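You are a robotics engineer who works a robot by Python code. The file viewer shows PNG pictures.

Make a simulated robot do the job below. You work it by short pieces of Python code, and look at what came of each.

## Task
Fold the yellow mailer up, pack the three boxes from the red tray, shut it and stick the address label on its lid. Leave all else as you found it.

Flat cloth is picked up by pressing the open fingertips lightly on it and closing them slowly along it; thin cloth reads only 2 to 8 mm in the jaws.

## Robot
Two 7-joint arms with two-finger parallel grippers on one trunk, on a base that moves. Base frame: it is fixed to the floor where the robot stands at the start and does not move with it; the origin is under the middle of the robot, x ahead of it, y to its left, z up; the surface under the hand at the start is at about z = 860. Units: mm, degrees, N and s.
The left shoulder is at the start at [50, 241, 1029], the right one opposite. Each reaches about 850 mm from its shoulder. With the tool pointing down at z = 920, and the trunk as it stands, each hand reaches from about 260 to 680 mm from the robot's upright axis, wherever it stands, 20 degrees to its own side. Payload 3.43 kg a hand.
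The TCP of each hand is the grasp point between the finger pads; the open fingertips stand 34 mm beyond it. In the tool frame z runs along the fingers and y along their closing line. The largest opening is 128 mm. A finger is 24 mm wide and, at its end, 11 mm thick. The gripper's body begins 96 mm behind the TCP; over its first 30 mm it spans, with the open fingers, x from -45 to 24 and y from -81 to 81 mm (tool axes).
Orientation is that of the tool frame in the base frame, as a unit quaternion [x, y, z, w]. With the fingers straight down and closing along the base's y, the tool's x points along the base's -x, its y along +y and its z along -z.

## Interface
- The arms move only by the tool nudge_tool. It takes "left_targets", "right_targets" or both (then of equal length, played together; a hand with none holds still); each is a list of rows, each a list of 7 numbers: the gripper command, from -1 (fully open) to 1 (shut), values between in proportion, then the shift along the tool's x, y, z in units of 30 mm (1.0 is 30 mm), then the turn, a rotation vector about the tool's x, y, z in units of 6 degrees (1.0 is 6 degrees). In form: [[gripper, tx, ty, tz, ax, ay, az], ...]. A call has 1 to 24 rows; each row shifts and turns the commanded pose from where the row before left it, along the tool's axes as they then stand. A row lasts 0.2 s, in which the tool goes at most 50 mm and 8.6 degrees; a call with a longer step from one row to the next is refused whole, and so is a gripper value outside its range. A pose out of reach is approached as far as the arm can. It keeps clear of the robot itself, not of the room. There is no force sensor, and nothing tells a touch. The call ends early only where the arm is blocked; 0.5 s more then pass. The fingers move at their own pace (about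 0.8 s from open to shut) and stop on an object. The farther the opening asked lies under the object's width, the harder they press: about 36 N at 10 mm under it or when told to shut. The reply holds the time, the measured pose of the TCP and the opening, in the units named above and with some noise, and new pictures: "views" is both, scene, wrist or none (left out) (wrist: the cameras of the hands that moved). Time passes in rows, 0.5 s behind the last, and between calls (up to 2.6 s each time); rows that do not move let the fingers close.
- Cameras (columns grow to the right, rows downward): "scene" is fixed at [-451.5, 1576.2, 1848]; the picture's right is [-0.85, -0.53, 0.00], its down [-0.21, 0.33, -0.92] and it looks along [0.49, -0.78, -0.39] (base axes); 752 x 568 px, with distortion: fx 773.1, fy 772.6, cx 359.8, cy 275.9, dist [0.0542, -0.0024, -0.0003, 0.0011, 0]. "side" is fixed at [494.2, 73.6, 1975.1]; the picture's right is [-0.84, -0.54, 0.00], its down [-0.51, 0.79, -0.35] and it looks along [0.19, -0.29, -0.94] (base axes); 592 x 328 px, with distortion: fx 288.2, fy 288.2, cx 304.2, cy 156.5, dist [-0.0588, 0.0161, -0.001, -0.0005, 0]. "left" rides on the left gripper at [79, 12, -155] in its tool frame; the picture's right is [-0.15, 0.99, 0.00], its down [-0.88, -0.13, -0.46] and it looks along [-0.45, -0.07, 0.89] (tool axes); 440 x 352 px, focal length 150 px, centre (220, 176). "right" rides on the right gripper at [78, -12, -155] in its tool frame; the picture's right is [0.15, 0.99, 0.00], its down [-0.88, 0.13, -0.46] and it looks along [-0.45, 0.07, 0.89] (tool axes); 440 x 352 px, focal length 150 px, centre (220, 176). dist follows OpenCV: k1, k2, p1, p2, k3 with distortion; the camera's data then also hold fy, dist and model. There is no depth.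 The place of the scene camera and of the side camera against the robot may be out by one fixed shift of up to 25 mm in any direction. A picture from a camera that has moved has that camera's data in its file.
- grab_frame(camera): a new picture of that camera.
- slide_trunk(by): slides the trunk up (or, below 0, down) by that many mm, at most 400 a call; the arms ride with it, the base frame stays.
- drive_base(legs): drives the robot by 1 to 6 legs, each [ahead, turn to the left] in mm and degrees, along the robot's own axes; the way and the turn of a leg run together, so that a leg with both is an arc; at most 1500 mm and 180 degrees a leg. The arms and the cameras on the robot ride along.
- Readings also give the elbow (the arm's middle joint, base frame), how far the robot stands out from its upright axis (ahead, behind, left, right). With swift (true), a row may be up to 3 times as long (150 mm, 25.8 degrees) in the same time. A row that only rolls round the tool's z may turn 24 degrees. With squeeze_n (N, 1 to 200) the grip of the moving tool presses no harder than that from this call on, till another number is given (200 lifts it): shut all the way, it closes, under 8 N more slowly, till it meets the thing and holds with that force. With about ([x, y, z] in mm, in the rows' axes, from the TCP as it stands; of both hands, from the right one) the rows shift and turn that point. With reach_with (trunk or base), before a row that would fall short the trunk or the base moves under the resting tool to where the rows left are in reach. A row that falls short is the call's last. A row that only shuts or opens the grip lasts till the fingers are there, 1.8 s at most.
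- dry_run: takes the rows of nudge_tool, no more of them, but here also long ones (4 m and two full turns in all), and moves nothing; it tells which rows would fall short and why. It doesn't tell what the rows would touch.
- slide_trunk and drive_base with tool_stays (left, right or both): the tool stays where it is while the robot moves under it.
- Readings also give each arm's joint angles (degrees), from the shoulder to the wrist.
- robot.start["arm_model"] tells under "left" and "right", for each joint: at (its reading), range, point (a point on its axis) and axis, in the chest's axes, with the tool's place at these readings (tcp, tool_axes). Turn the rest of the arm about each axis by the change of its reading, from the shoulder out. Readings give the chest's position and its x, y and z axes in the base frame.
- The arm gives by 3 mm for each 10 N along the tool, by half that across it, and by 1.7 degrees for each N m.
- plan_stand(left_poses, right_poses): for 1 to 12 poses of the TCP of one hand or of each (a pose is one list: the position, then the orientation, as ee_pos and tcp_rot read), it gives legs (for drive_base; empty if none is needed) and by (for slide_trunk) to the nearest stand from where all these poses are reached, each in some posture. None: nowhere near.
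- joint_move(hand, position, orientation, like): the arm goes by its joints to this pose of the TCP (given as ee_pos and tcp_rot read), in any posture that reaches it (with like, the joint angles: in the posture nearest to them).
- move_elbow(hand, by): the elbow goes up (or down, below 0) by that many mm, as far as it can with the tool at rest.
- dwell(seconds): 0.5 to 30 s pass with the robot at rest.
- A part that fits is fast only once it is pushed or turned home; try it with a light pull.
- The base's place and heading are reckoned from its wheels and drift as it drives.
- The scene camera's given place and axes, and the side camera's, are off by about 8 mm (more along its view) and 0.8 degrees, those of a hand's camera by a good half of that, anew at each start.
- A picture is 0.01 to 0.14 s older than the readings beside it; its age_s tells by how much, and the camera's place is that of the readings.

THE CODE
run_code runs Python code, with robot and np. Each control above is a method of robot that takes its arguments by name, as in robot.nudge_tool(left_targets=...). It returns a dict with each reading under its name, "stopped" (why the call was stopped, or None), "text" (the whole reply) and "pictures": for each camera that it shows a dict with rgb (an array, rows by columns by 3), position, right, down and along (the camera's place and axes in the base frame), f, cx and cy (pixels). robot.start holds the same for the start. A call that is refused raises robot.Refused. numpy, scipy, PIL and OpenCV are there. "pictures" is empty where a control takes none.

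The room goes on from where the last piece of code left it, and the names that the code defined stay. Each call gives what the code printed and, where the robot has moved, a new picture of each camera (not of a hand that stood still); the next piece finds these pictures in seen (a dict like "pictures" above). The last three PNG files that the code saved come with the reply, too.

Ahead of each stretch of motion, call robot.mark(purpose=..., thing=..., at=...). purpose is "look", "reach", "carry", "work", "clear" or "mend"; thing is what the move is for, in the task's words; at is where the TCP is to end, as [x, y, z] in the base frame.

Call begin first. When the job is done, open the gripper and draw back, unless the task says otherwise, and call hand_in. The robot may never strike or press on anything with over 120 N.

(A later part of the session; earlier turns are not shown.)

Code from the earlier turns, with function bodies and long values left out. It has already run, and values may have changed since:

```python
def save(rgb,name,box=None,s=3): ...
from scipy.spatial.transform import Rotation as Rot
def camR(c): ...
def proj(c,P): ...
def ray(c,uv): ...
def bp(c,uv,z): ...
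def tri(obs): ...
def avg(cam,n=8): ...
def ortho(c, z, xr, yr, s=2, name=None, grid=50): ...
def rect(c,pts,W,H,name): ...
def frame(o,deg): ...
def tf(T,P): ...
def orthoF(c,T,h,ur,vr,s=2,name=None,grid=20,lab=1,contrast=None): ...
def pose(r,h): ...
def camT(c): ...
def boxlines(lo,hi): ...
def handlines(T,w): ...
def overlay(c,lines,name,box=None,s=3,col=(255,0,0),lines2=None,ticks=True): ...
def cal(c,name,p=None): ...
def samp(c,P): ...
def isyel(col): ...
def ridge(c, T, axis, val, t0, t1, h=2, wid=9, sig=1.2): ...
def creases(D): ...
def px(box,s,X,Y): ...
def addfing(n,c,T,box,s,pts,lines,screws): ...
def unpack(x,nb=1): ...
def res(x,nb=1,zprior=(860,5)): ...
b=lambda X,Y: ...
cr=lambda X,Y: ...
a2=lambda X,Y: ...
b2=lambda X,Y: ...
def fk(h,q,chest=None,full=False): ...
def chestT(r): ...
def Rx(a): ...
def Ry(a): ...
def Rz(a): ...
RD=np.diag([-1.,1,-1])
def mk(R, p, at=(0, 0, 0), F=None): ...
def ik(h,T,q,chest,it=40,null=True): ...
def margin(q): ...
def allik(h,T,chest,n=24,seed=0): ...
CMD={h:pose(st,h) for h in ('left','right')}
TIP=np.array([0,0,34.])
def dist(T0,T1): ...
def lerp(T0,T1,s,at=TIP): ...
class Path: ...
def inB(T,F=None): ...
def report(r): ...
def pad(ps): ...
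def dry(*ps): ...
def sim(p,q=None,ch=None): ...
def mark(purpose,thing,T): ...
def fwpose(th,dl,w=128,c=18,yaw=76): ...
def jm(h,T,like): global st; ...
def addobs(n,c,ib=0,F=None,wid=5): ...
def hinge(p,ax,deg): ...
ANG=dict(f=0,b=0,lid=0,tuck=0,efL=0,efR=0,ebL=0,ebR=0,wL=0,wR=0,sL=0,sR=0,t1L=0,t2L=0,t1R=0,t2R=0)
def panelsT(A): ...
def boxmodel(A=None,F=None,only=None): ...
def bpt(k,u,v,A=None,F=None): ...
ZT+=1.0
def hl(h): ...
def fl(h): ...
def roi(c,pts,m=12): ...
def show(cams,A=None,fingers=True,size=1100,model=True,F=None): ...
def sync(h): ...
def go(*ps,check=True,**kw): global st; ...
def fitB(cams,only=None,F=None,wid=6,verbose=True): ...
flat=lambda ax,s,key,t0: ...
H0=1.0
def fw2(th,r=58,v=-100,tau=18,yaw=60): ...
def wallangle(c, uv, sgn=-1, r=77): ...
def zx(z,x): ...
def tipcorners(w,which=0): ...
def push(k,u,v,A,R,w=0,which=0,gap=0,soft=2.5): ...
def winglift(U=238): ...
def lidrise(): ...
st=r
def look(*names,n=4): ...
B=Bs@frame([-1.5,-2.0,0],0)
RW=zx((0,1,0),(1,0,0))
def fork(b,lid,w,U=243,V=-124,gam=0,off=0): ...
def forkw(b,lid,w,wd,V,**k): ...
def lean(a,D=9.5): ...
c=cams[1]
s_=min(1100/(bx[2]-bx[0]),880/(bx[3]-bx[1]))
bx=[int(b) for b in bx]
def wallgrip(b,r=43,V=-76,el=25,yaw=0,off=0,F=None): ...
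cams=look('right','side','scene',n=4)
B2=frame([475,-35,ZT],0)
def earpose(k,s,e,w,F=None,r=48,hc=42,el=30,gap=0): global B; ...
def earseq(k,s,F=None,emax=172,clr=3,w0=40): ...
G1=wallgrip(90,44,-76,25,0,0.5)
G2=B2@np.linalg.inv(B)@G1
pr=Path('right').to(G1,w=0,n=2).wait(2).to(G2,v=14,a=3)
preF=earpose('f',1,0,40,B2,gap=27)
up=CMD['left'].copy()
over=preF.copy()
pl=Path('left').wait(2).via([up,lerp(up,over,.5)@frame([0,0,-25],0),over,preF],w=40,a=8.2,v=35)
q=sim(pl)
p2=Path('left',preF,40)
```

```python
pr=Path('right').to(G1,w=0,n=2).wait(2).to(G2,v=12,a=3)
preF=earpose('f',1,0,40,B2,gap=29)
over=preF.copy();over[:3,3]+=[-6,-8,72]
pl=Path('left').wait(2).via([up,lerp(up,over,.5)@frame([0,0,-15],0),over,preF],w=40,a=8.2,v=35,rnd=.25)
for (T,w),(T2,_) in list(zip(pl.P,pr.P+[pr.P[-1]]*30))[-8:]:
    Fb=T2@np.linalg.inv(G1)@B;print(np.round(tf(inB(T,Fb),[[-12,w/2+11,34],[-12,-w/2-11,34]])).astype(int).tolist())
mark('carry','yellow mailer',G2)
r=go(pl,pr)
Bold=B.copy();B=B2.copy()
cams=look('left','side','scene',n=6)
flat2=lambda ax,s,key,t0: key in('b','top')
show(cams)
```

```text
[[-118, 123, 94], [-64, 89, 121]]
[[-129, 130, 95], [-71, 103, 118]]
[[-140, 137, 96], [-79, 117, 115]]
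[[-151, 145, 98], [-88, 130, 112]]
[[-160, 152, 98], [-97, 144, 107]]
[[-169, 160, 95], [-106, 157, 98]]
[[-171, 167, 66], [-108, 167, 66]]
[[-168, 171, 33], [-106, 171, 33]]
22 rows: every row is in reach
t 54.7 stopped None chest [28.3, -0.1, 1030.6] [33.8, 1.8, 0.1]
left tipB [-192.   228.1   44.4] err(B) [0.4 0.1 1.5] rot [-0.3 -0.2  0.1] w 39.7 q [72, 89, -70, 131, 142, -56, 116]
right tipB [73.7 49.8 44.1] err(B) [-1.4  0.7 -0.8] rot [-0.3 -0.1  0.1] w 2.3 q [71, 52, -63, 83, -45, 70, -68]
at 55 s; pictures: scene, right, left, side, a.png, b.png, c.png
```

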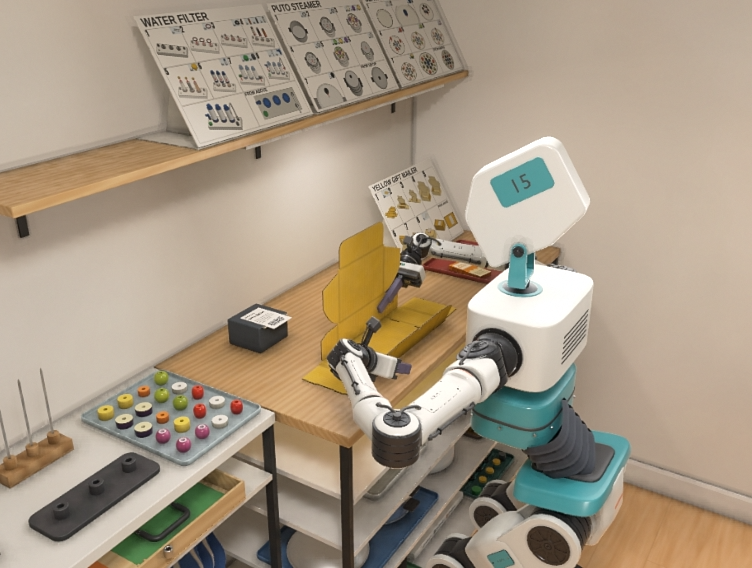

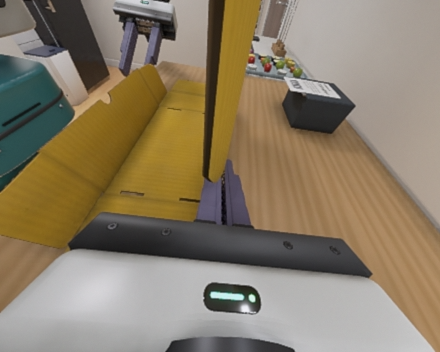

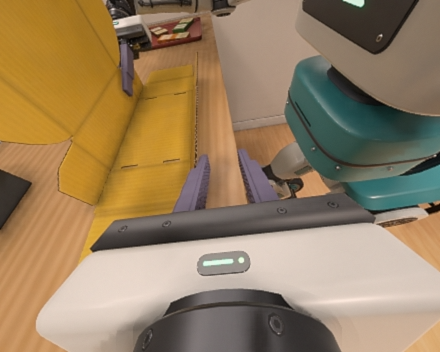

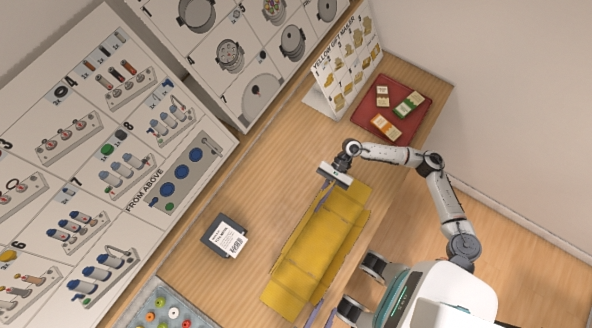

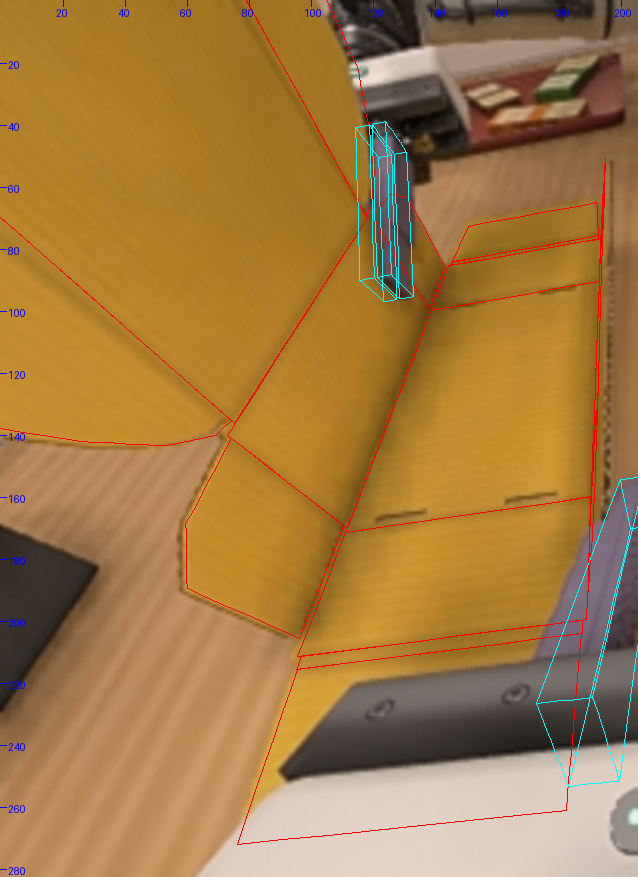

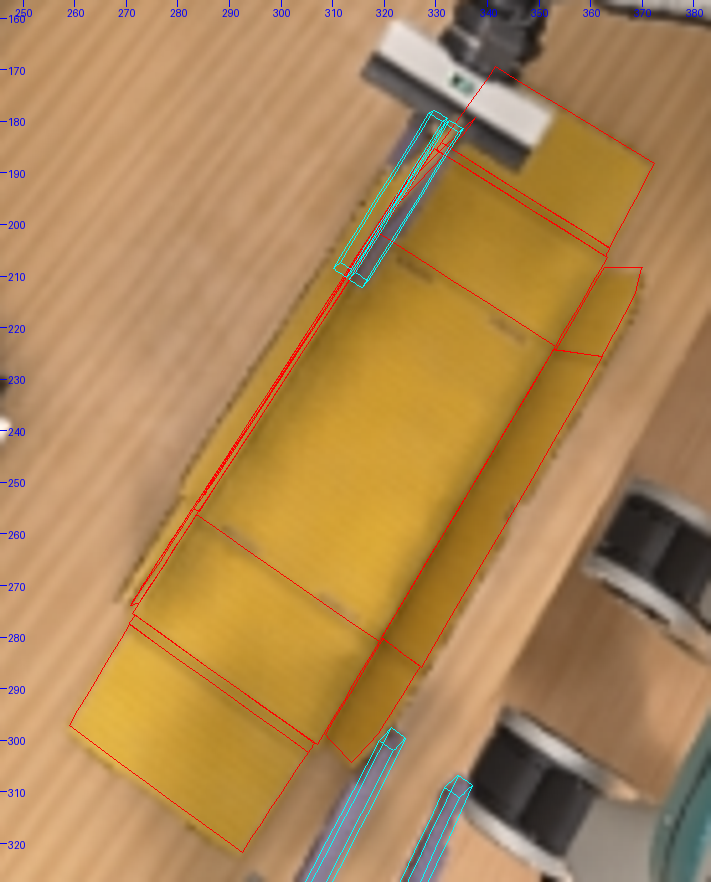

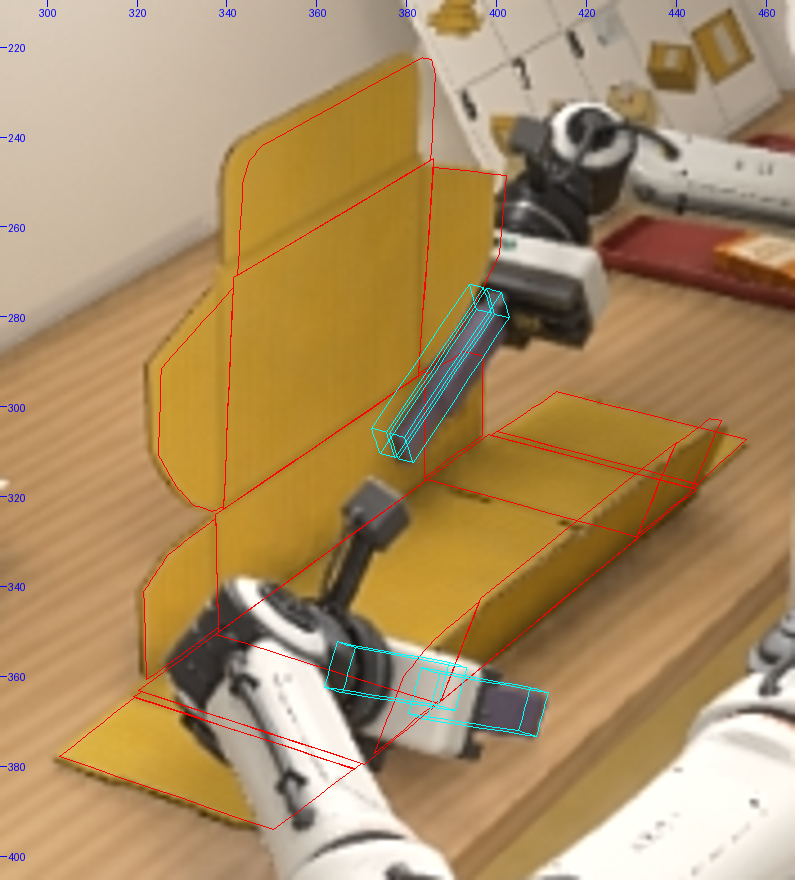

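```python
Bf=fitB([cams[1]],lambda ax,s,key,t0: key in('b','top') or key=='a');fitB([cams[0]],lambda ax,s,key,t0: key in('b','top') or key=='a')
pl=Path('left')
for T,w in earseq('f',1,emax=174,clr=2): pl.to(T,w=w,n=1);print(np.round(tf(inB(T),[[0,w/2,34],[0,-w/2,34]])).tolist(),round(w,1))
pl.wait(1)
Tr=CMD['right'].copy();Tr[2,3]-=2.5
pr=Path('right').to(Tr,n=1)
mark('work','yellow mailer front left ear',pl.last()[0])
r=go(pl,pr)
cams=look('left','side','right',n=4)
show(cams,dict(f=90,efL=174))
```

```text
fitB 29 [-2.67  2.76  0.17] 0.9041125715011843
fitB 23 [ 1.12  1.01 -0.13] 1.5774104050039828
[[-128.0, 165.0, 43.0], [-88.0, 165.0, 43.0]] 40
[[-111.0, 167.0, 36.0], [-71.0, 167.0, 36.0]] 40
[[-102.0, 158.0, 33.0], [-54.0, 158.0, 33.0]] 47.9
[[-100.0, 143.0, 33.0], [-41.0, 143.0, 33.0]] 58.5
[[-96.0, 124.0, 33.0], [-34.0, 124.0, 33.0]] 62.0
[[-91.0, 108.0, 33.0], [-32.0, 108.0, 33.0]] 59.1
[[-88.0, 95.0, 33.0], [-38.0, 95.0, 33.0]] 49.8
[[-87.0, 85.0, 34.0], [-47.0, 85.0, 34.0]] 40.2
[[-81.0, 77.0, 36.0], [-57.0, 77.0, 36.0]] 24.2
[[-76.0, 71.0, 40.0], [-69.0, 71.0, 40.0]] 7.0
11 rows: every row is in reach
t 57.3 stopped None chest [27.9, -1.0, 1027.2] [33.8, 1.7, 0.1]
left tipB [-78.5  83.   38.9] err(B) [-5.  11.5 -0.6] rot [-1.2 -1.8 -1. ] w 5.4 q [81, 66, -77, 123, 128, -50, 134]
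right tipB [ 85.6 -94.1  41.9] err(B) [  9.2 -17.9  -0.2] rot [-1.4 -0.8 -1.7] w 8.7 q [71, 52, -63, 80, -45, 72, -71]
at 57 s; pictures: scene, right, left, side, a.png, b.png, c.png
```

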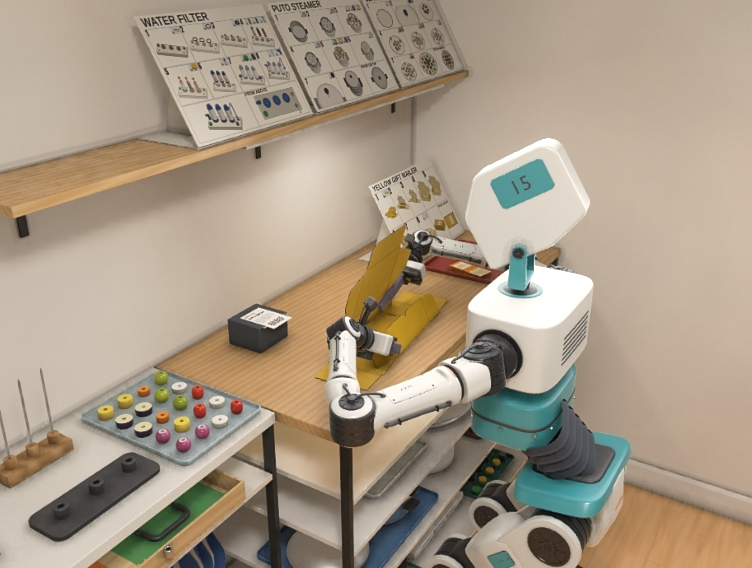

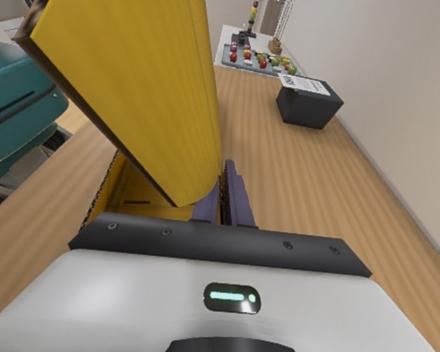

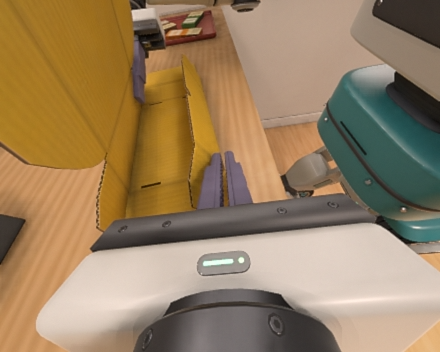

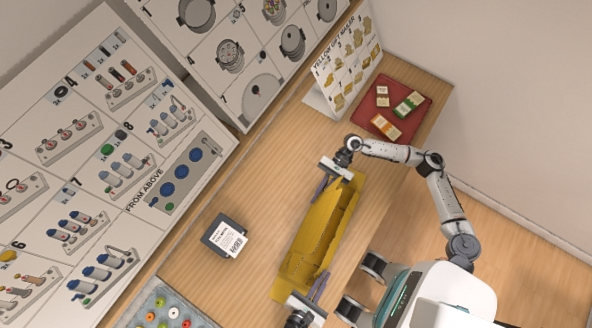

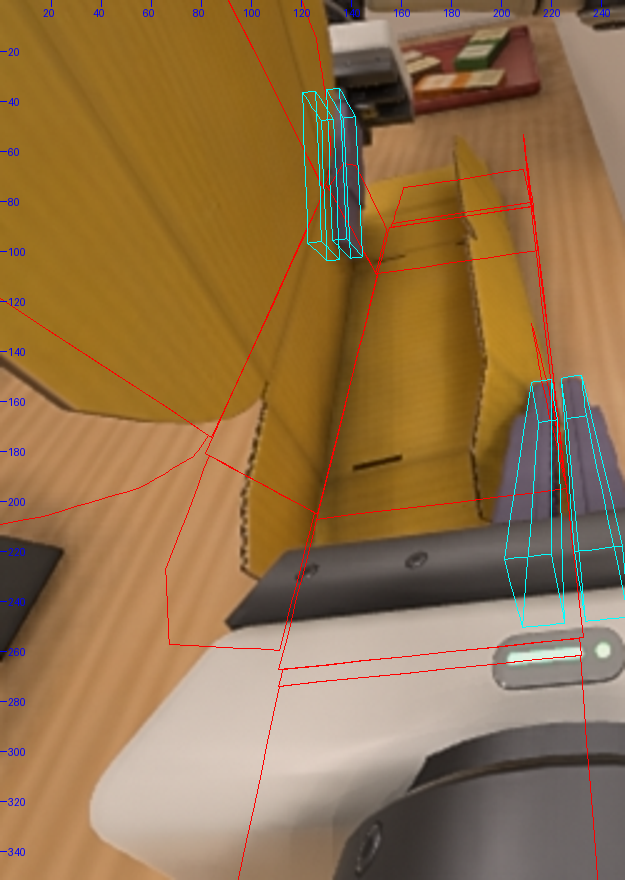

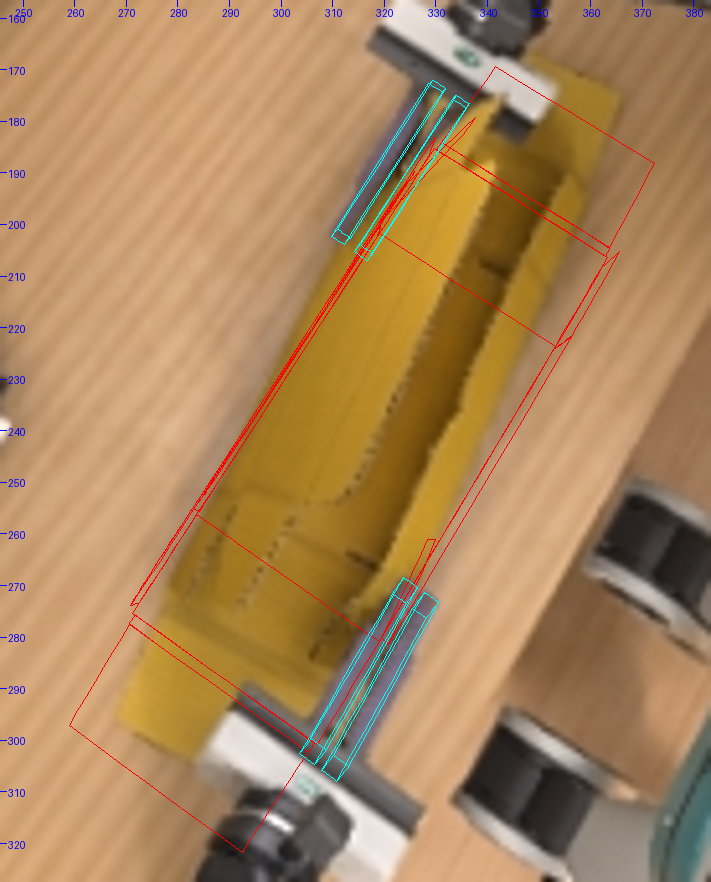

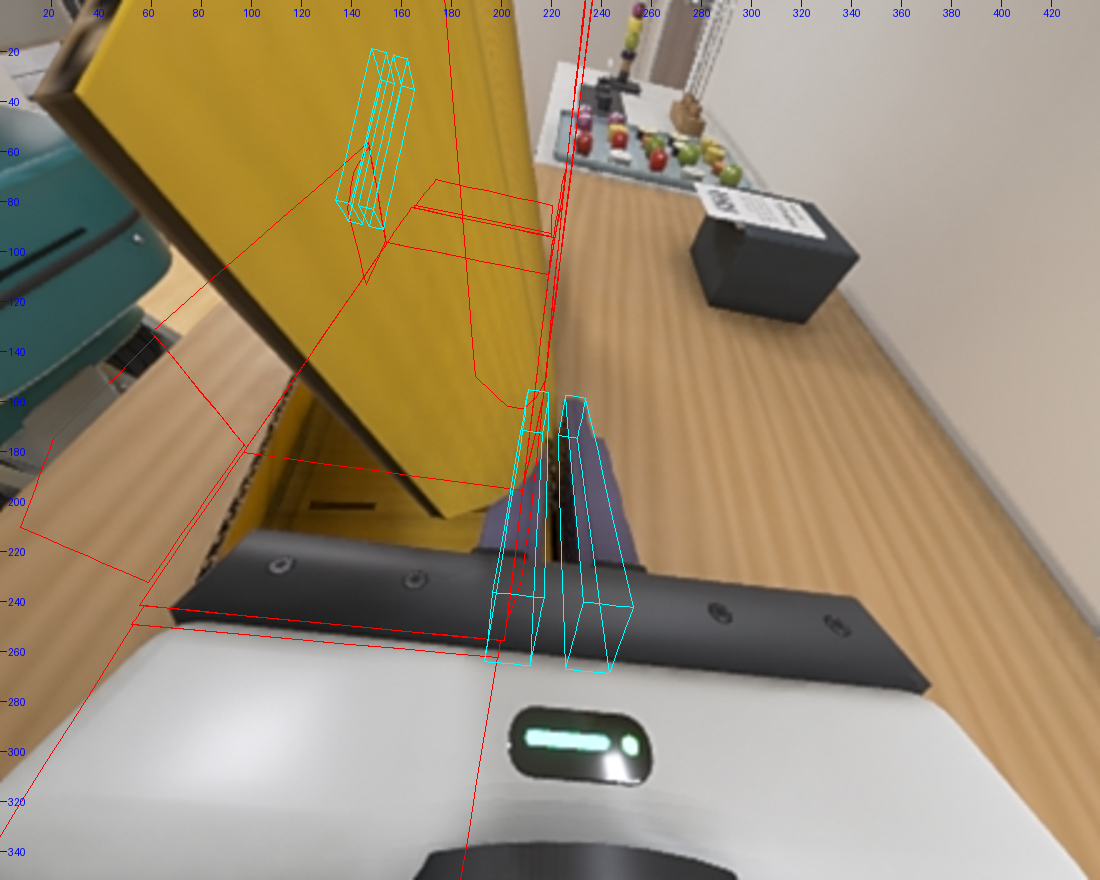

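```python
T0=CMD['left'];T1=T0.copy();T1[:3,3]+=[-6,45,0];T2=T0.copy();T2[:3,3]+=[-52,95,2]
pl=Path('left').via([T1,T2],v=22)
mark('mend','yellow mailer front left ear',T2)
r=go(pl)
cams=look('left','side','scene','right',n=6)
show(cams[:3],dict(f=70))
```

```text
6 rows: every row is in reach
t 58.9 stopped None chest [28.0, -0.6, 1027.2] [33.8, 1.8, 0.1]
left tipB [-124.5  167.4   42.3] err(B) [ 0.4  1.5 -0.2] rot [-0.1  0.2  0. ] w 7.6 q [74, 87, -72, 129, 142, -56, 116]
right tipB [ 74.3 -75.4  42. ] err(B) [-1.1  0.8 -0. ] rot [ 0.2 -0.8 -0.2] w 2.4 q [72, 51, -64, 82, -45, 71, -68]
at 59 s; pictures: scene, right, left, side, a.png, b.png, c.png
```

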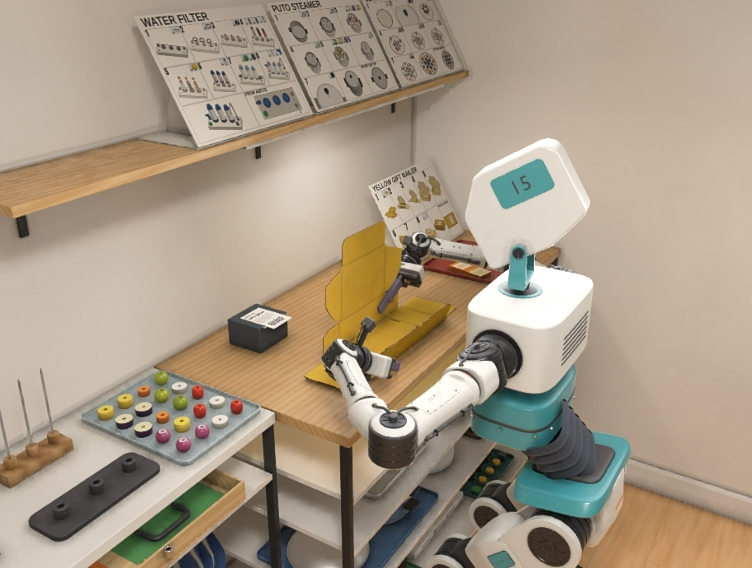

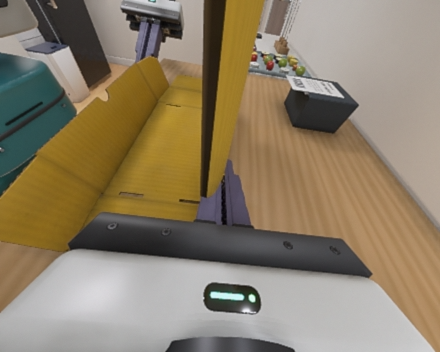

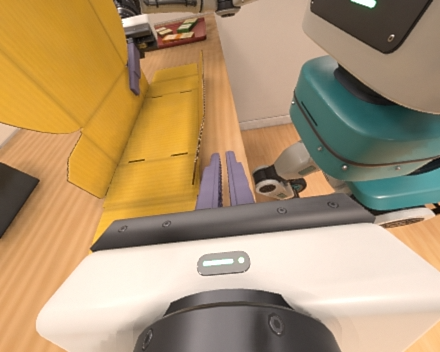

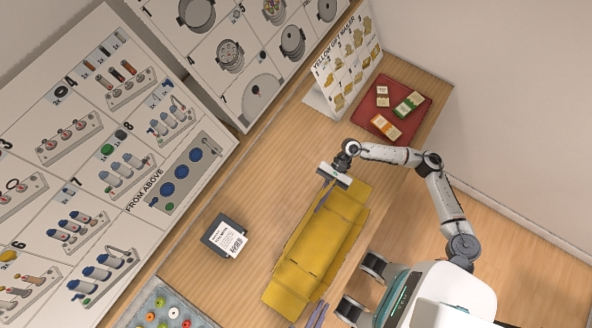

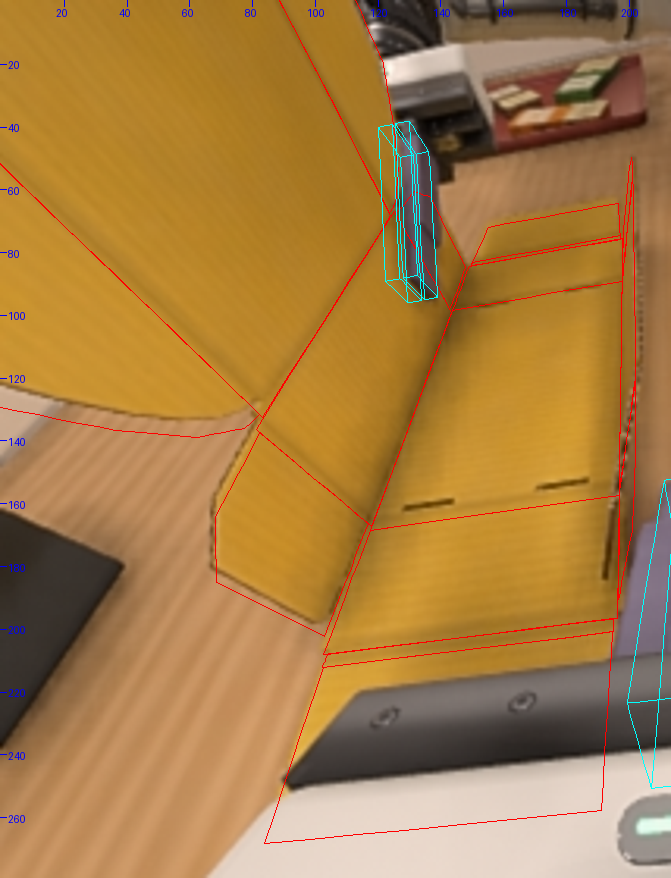

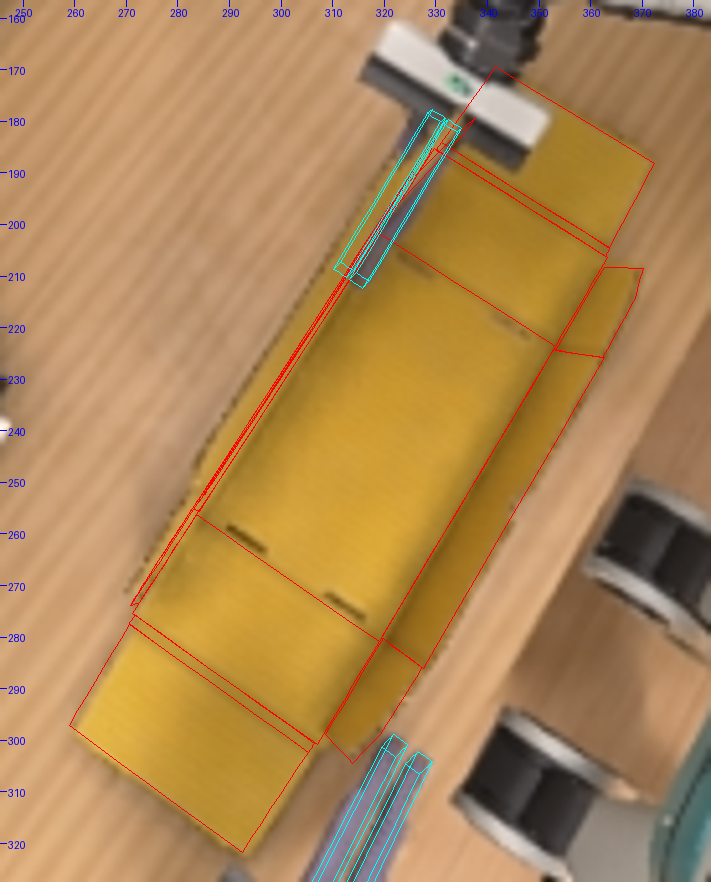

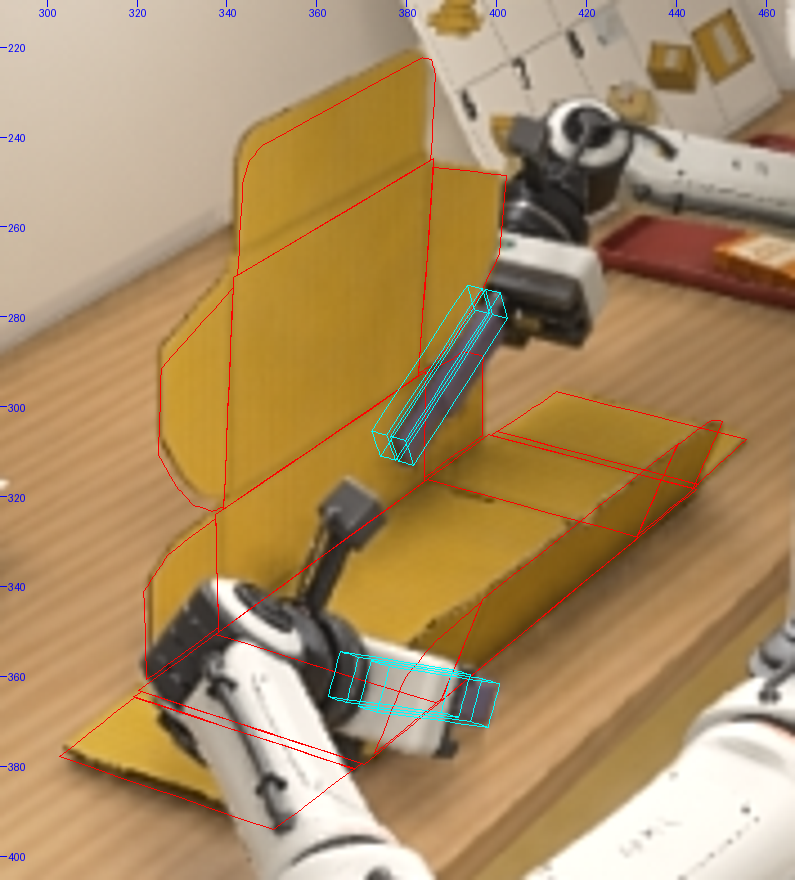

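```python
Bflat=frame([474,-34,ZT],0.1)
def rolled(F,deg,v=-120): return F@hinge((0,v,0),(1,0,0),deg)
B=rolled(Bflat,0.9);ANG.update(f=70,b=90,lid=0,efL=8)
def leanR(lu,lv,R0=RD):
    # hand offset toward +u by lu degrees and toward +v by lv degrees
    d=np.array([np.tan(np.radians(lu)),np.tan(np.radians(lv)),1.]);d/=np.linalg.norm(d)
    ax=np.cross([0,0,1],d);s_=np.linalg.norm(ax)
    return (Rot.from_rotvec(ax/s_*np.arcsin(s_)).as_matrix() if s_>1e-6 else np.eye(3))@R0
RL=Rz(90)@RD
def fear(s,e,lu,lv,f,R0,hc=13,r=60,gap=0):
    nm='ef'+('L' if s>0 else 'R')
    return push(nm,-76-hc,s*(117+r),{'f':f,nm:e},leanR(lu,s*lv,R0),0,0,gap)
pl=Path('left')
K=[fear(1,8,-36,36,70,Rz(70)@RD,gap=10,hc=18),fear(1,8,-35,30,71,Rz(66)@RD,hc=17),fear(1,22,-31,29,75,Rz(60)@RD,hc=15),fear(1,37,-26,28,77,Rz(54)@RD,hc=14),fear(1,52,-20,27,77,Rz(48)@RD)]
for T in K:
    pl.to(T,w=0);print(len(pl),np.round(tf(inB(T),tipcorners(0))).astype(int).tolist())
sim(pl);dry(pl);
```

```text
8 [[-84, 181, 16], [-100, 184, 1], [-94, 161, 23], [-111, 164, 9]]
10 [[-74, 178, 19], [-90, 184, 5], [-85, 157, 23], [-101, 163, 9]]
11 [[-57, 178, 20], [-73, 185, 7], [-70, 158, 23], [-85, 165, 10]]
12 [[-37, 176, 21], [-52, 186, 8], [-52, 157, 24], [-67, 167, 11]]
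14 [[-20, 170, 22], [-35, 182, 10], [-37, 153, 25], [-51, 165, 13]]
[(12, 0), (9, 0), (6, 0), (3, 0), (0, 7), (0, 47), (0, 90), (0, 135), (0, 123), (0, 111), (0, 37), (4, 0), (9, 0), (13, 0)] [ 86.  63. -67. 131.  94. -76. 117.]
14 rows: left hand would fall short: row 6, 7, 8 (row 6: joint 4 at its end (1 is at the shoulder); short by 4.0 mm and 7.0 degrees; another posture of the arm reaches the last pose; with reach_with the robot looks for a place from which the rows are in reach)
at 59 s; pictures: scene, side
```

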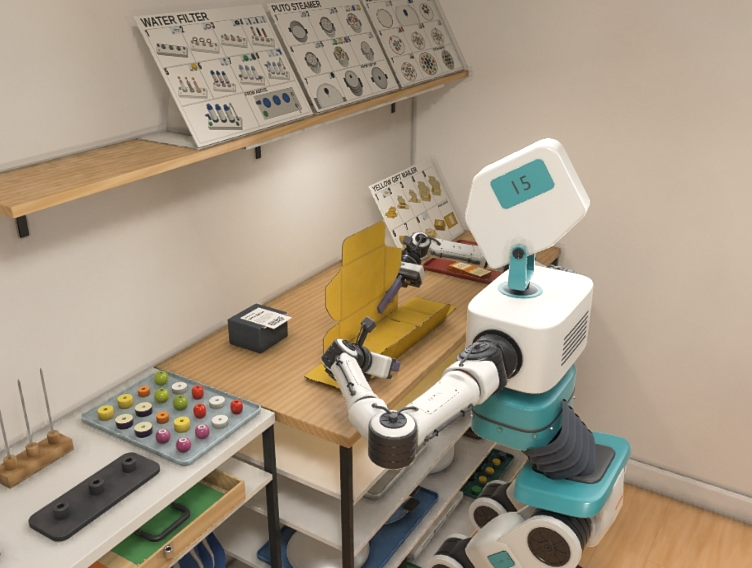

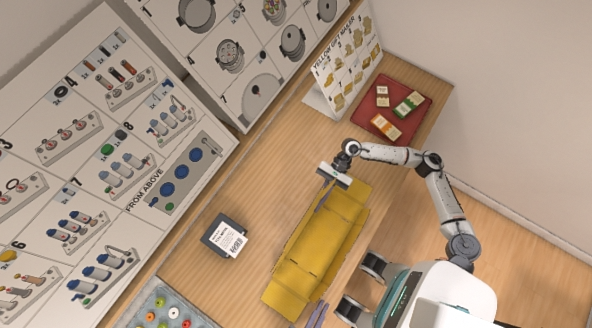

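```python
def fear(s,e,lu,lv,f,yaw,low=5.5,r=60,gap=0):
    nm='ef'+('L' if s>0 else 'R');R=leanR(lu,s*lv,Rz(s*yaw)@RD);best=None
    for hc in np.arange(9,40,0.5):
        T=push(nm,-76-hc,s*(117+r),{'f':f,nm:e},R,0,0,gap)
        if tf(inB(T),tipcorners(0))[:,2].min()>=low: return T,hc
for yaw in (60,75,90,105):
  for lu,lv in ((-27,50),(-26,42),(-30,57)):
    T,hc=fear(1,8,lu,lv,70,yaw);q,e=ik('left',T,st['left_joint angles'],chestT(st),40)
    print(yaw,lu,lv,hc,round(margin(q)),round(e),np.round(q).astype(int).tolist(),np.round(tf(inB(T),[[-45,65,-96],[-45,-65,-96]])).tolist())
```

```text
60 -27 50 18.0 3 0 [75, 90, -69, 141, 112, -45, 104] [[-152.0, 310.0, 35.0], [-56.0, 282.0, 118.0]]
60 -26 42 17.5 0 0 [80, 85, -67, 144, 102, -53, 118] [[-157.0, 304.0, 51.0], [-60.0, 268.0, 131.0]]
60 -30 57 18.5 5 0 [73, 94, -73, 139, 124, -38, 89] [[-150.0, 312.0, 19.0], [-54.0, 292.0, 105.0]]
75 -27 50 20.0 4 0 [75, 91, -69, 140, 113, -45, 118] [[-167.0, 303.0, 38.0], [-54.0, 298.0, 102.0]]
75 -26 42 19.0 1 0 [80, 86, -68, 143, 102, -53, 132] [[-171.0, 297.0, 53.0], [-58.0, 287.0, 117.0]]
75 -30 57 21.0 6 0 [73, 94, -73, 138, 124, -39, 103] [[-165.0, 306.0, 23.0], [-52.0, 306.0, 88.0]]
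90 -27 50 26.5 4 0 [75, 92, -69, 140, 115, -45, 130] [[-183.0, 297.0, 44.0], [-61.0, 315.0, 85.0]]
90 -26 42 24.5 1 0 [80, 87, -67, 143, 104, -53, 145] [[-187.0, 290.0, 57.0], [-65.0, 307.0, 102.0]]
90 -30 57 27.5 6 0 [72, 95, -73, 138, 126, -39, 116] [[-181.0, 300.0, 31.0], [-59.0, 320.0, 70.0]]
105 -27 50 25.0 4 0 [74, 92, -69, 140, 114, -45, 145] [[-196.0, 282.0, 53.0], [-74.0, 323.0, 68.0]]
105 -26 42 24.0 1 0 [80, 87, -68, 143, 104, -53, 160] [[-200.0, 274.0, 65.0], [-78.0, 316.0, 86.0]]
105 -30 57 26.0 6 0 [71, 95, -72, 138, 126, -38, 130] [[-195.0, 287.0, 41.0], [-71.0, 326.0, 52.0]]
at 59 s; pictures: none, as the robot has not moved
```

```python
pl=Path('left')
for a,k in (((8,-25,51,70,60),dict(gap=9,r=62)),((12,-25,50,72,60),dict(r=62)),((26,-24,45,75,58),dict(r=62)),((40,-20,39,77,55),dict(r=62)),((55,-15,33,77,52),{})):
    T,hc=fear(1,*a,**k);pl.to(T,w=0,a=8);print(len(pl),hc,np.round(tf(inB(T),tipcorners(0))).astype(int).tolist())
sim(pl)
mark('work','yellow mailer front left ear',pl.last()[0])
r=go(pl)
cams=look('left','side','right',n=4)
show(cams,dict(f=77,efL=55))
```

```text
6 21.0 [[-84, 181, 19], [-101, 185, 6], [-98, 166, 32], [-115, 170, 18]]
7 16.5 [[-69, 179, 19], [-86, 184, 6], [-83, 164, 31], [-100, 169, 18]]
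8 14.5 [[-52, 177, 19], [-68, 183, 6], [-66, 161, 29], [-83, 167, 16]]
9 14.0 [[-33, 176, 18], [-49, 184, 6], [-48, 159, 27], [-64, 167, 14]]
10 11.5 [[-17, 168, 17], [-33, 179, 6], [-33, 151, 24], [-49, 162, 13]]
[(14, 0), (12, 0), (10, 0), (8, 0), (5, 0), (3, 0), (5, 0), (7, 0), (12, 0), (18, 0)] [ 83.  65. -67. 126. 101. -72. 113.]
10 rows: every row is in reach
t 61.5 stopped None chest [28.4, 1.1, 1026.7] [33.8, 1.8, 0.1]
left tipB [-33.5 165.   14.4] err(B) [-0.1 -0.1 -0.2] rot [-0.6  0.1  0. ] w 0.0 q [87, 65, -71, 126, 102, -70, 113]
right tipB [ 76.9 -76.3  41.5] err(B) [0.2 0.4 0.1] rot [-0.5 -0.8  0.1] w 2.4 q [72, 52, -64, 83, -45, 70, -68]
at 61 s; pictures: scene, left, side, a.png, b.png, c.png
```

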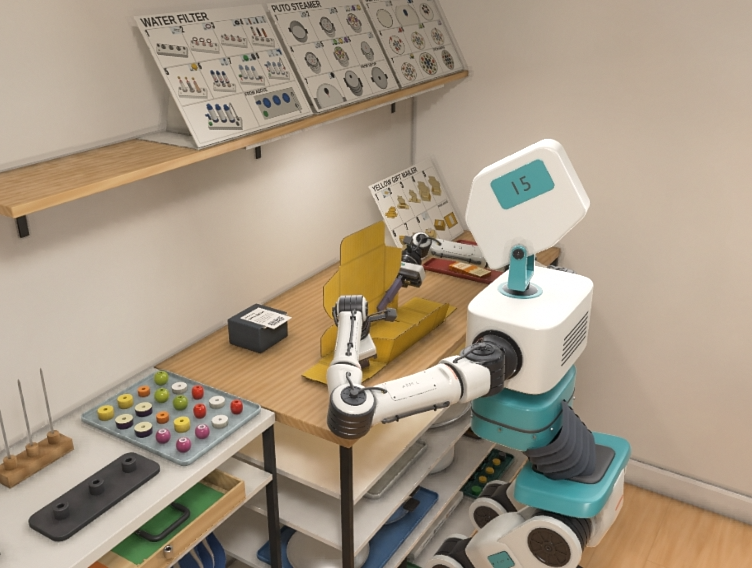

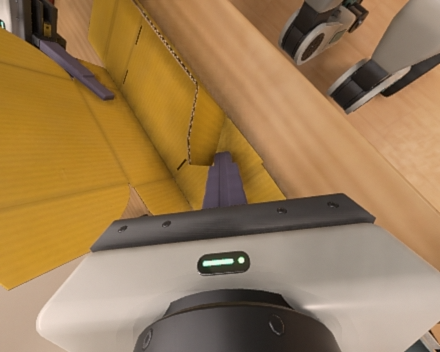

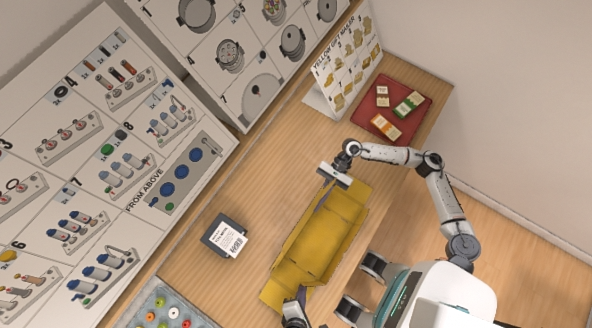

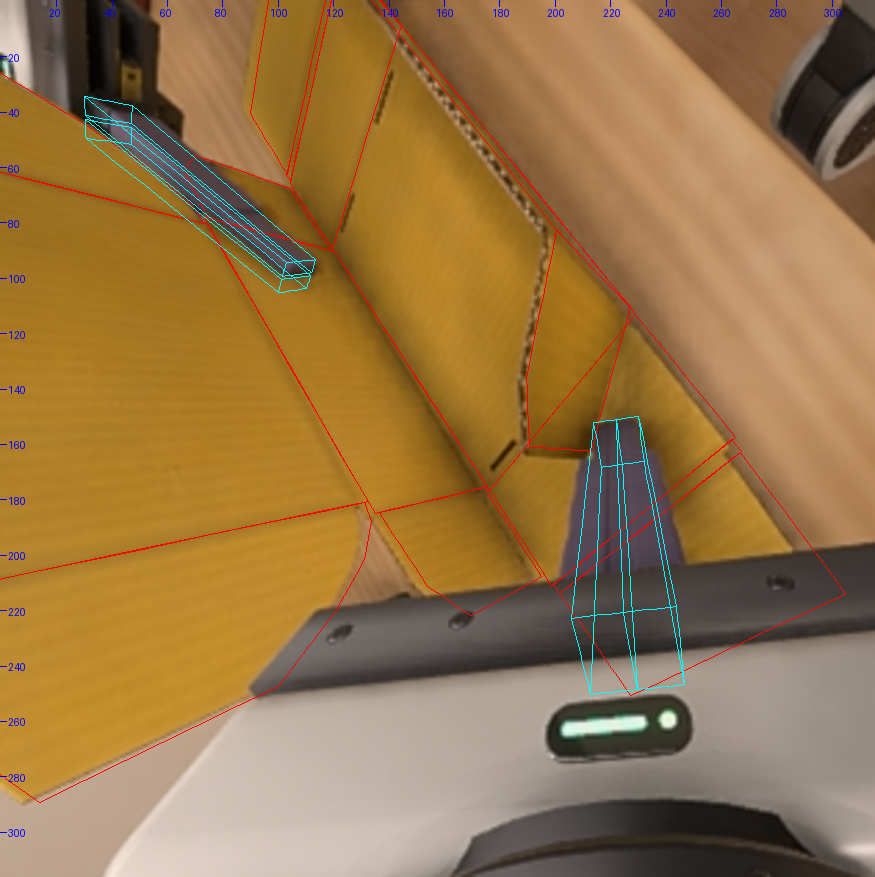

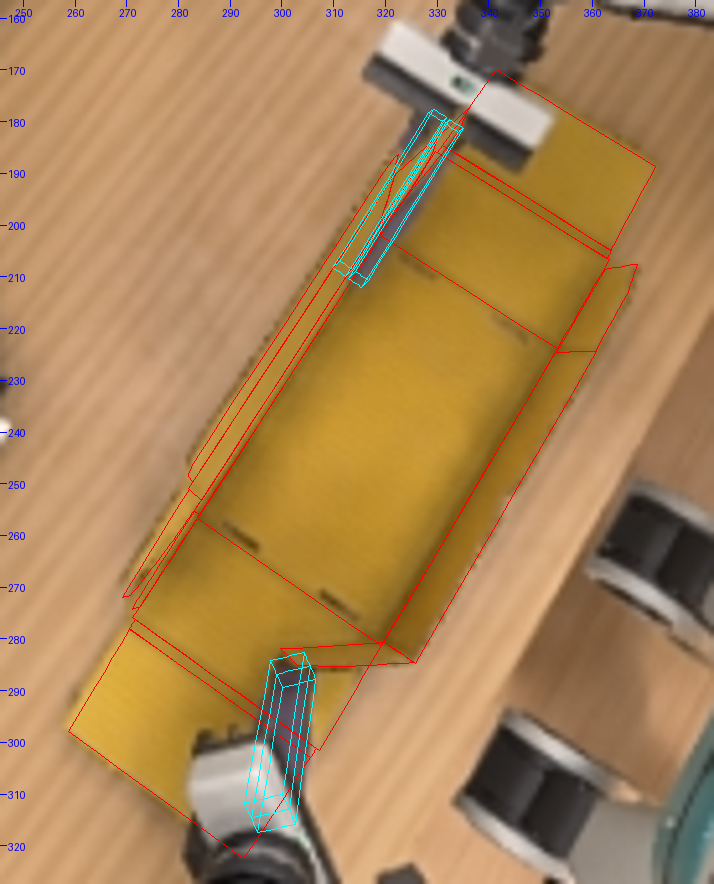

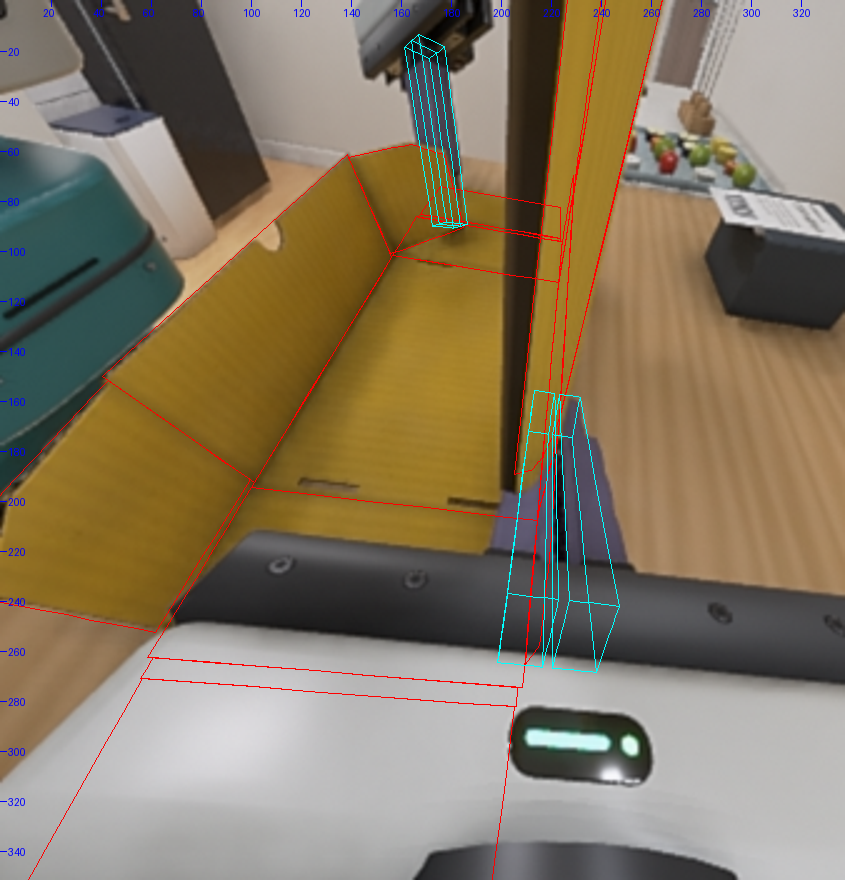

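```python
def shaft(w=0):
    return np.array([(x,s*(w/2+t),z) for x in(-12,12) for s in(1,-1) for t,z in((11,34),(17.5,-2),(19,-40))])
def fear2(s,e,lu,lv,f,yaw,hc=15,r=56,gap=0):
    nm='ef'+('L' if s>0 else 'R');R=leanR(lu,s*lv,Rz(s*yaw)@RD)
    T=push(nm,-76-hc,s*(117+r),{'f':f,nm:e},R,0,0,gap)
    Tp=B@panelsT({**ANG,'f':f,nm:e})[nm];d=tf(np.linalg.inv(Tp)@T,shaft())[:,2].reshape(-1,3).max(0)
    print(e,np.round(d,1),np.round(tf(inB(T),tipcorners(0))[:,2].min(),1),np.round(tf(inB(T),TIP)));return T
pl=Path('left')
for a in ((72,-10,28,75,48),(90,-5,24,70,45),(108,0,19,67,42),(125,3,14,64,39),(141,5,9,62,36),(156,6,4,61,33),(170,6,0,60,30)): pl.to(fear2(1,*a),n=1)
mark('work','yellow mailer front left ear',pl.last()[0])
r=go(pl)
cams=look('left','side','right',n=4)
show(cams,dict(f=60,efL=170))
```

```text
72 [ -0.2 -10.1 -24.8] 14.1 [-29. 150.  22.]
90 [ -0.2 -10.7 -25.1] 21.2 [-28. 133.  28.]
108 [ -0.2 -12.5 -28. ] 25.3 [-31. 116.  31.]
125 [ -0.2 -15.4 -32.8] 27.3 [-37. 100.  31.]
141 [ -0.2 -18.3 -37.8] 26.5 [-43.  84.  29.]
156 [ -0.2 -19.4 -40.2] 23.0 [-50.  69.  24.]
170 [ -0.2 -19.4 -41.1] 16.5 [-59.  61.  18.]
7 rows: every row is in reach
t 63.2 stopped None chest [27.5, 1.3, 1028.9] [33.8, 1.8, 0.1]
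left tipB [-59.9  63.4  17.9] err(B) [-0.8  2.6 -0.3] rot [-0.6  0.1  0. ] w 0.0 q [102, 16, -83, 95, 109, -102, 111]
right tipB [ 74.5 -75.   42.1] err(B) [-1.6  1.6  0.6] rot [ 0.4 -0.7 -0.2] w 2.4 q [71, 51, -64, 82, -45, 71, -68]
at 63 s; pictures: scene, left, side, a.png, b.png, c.png
```

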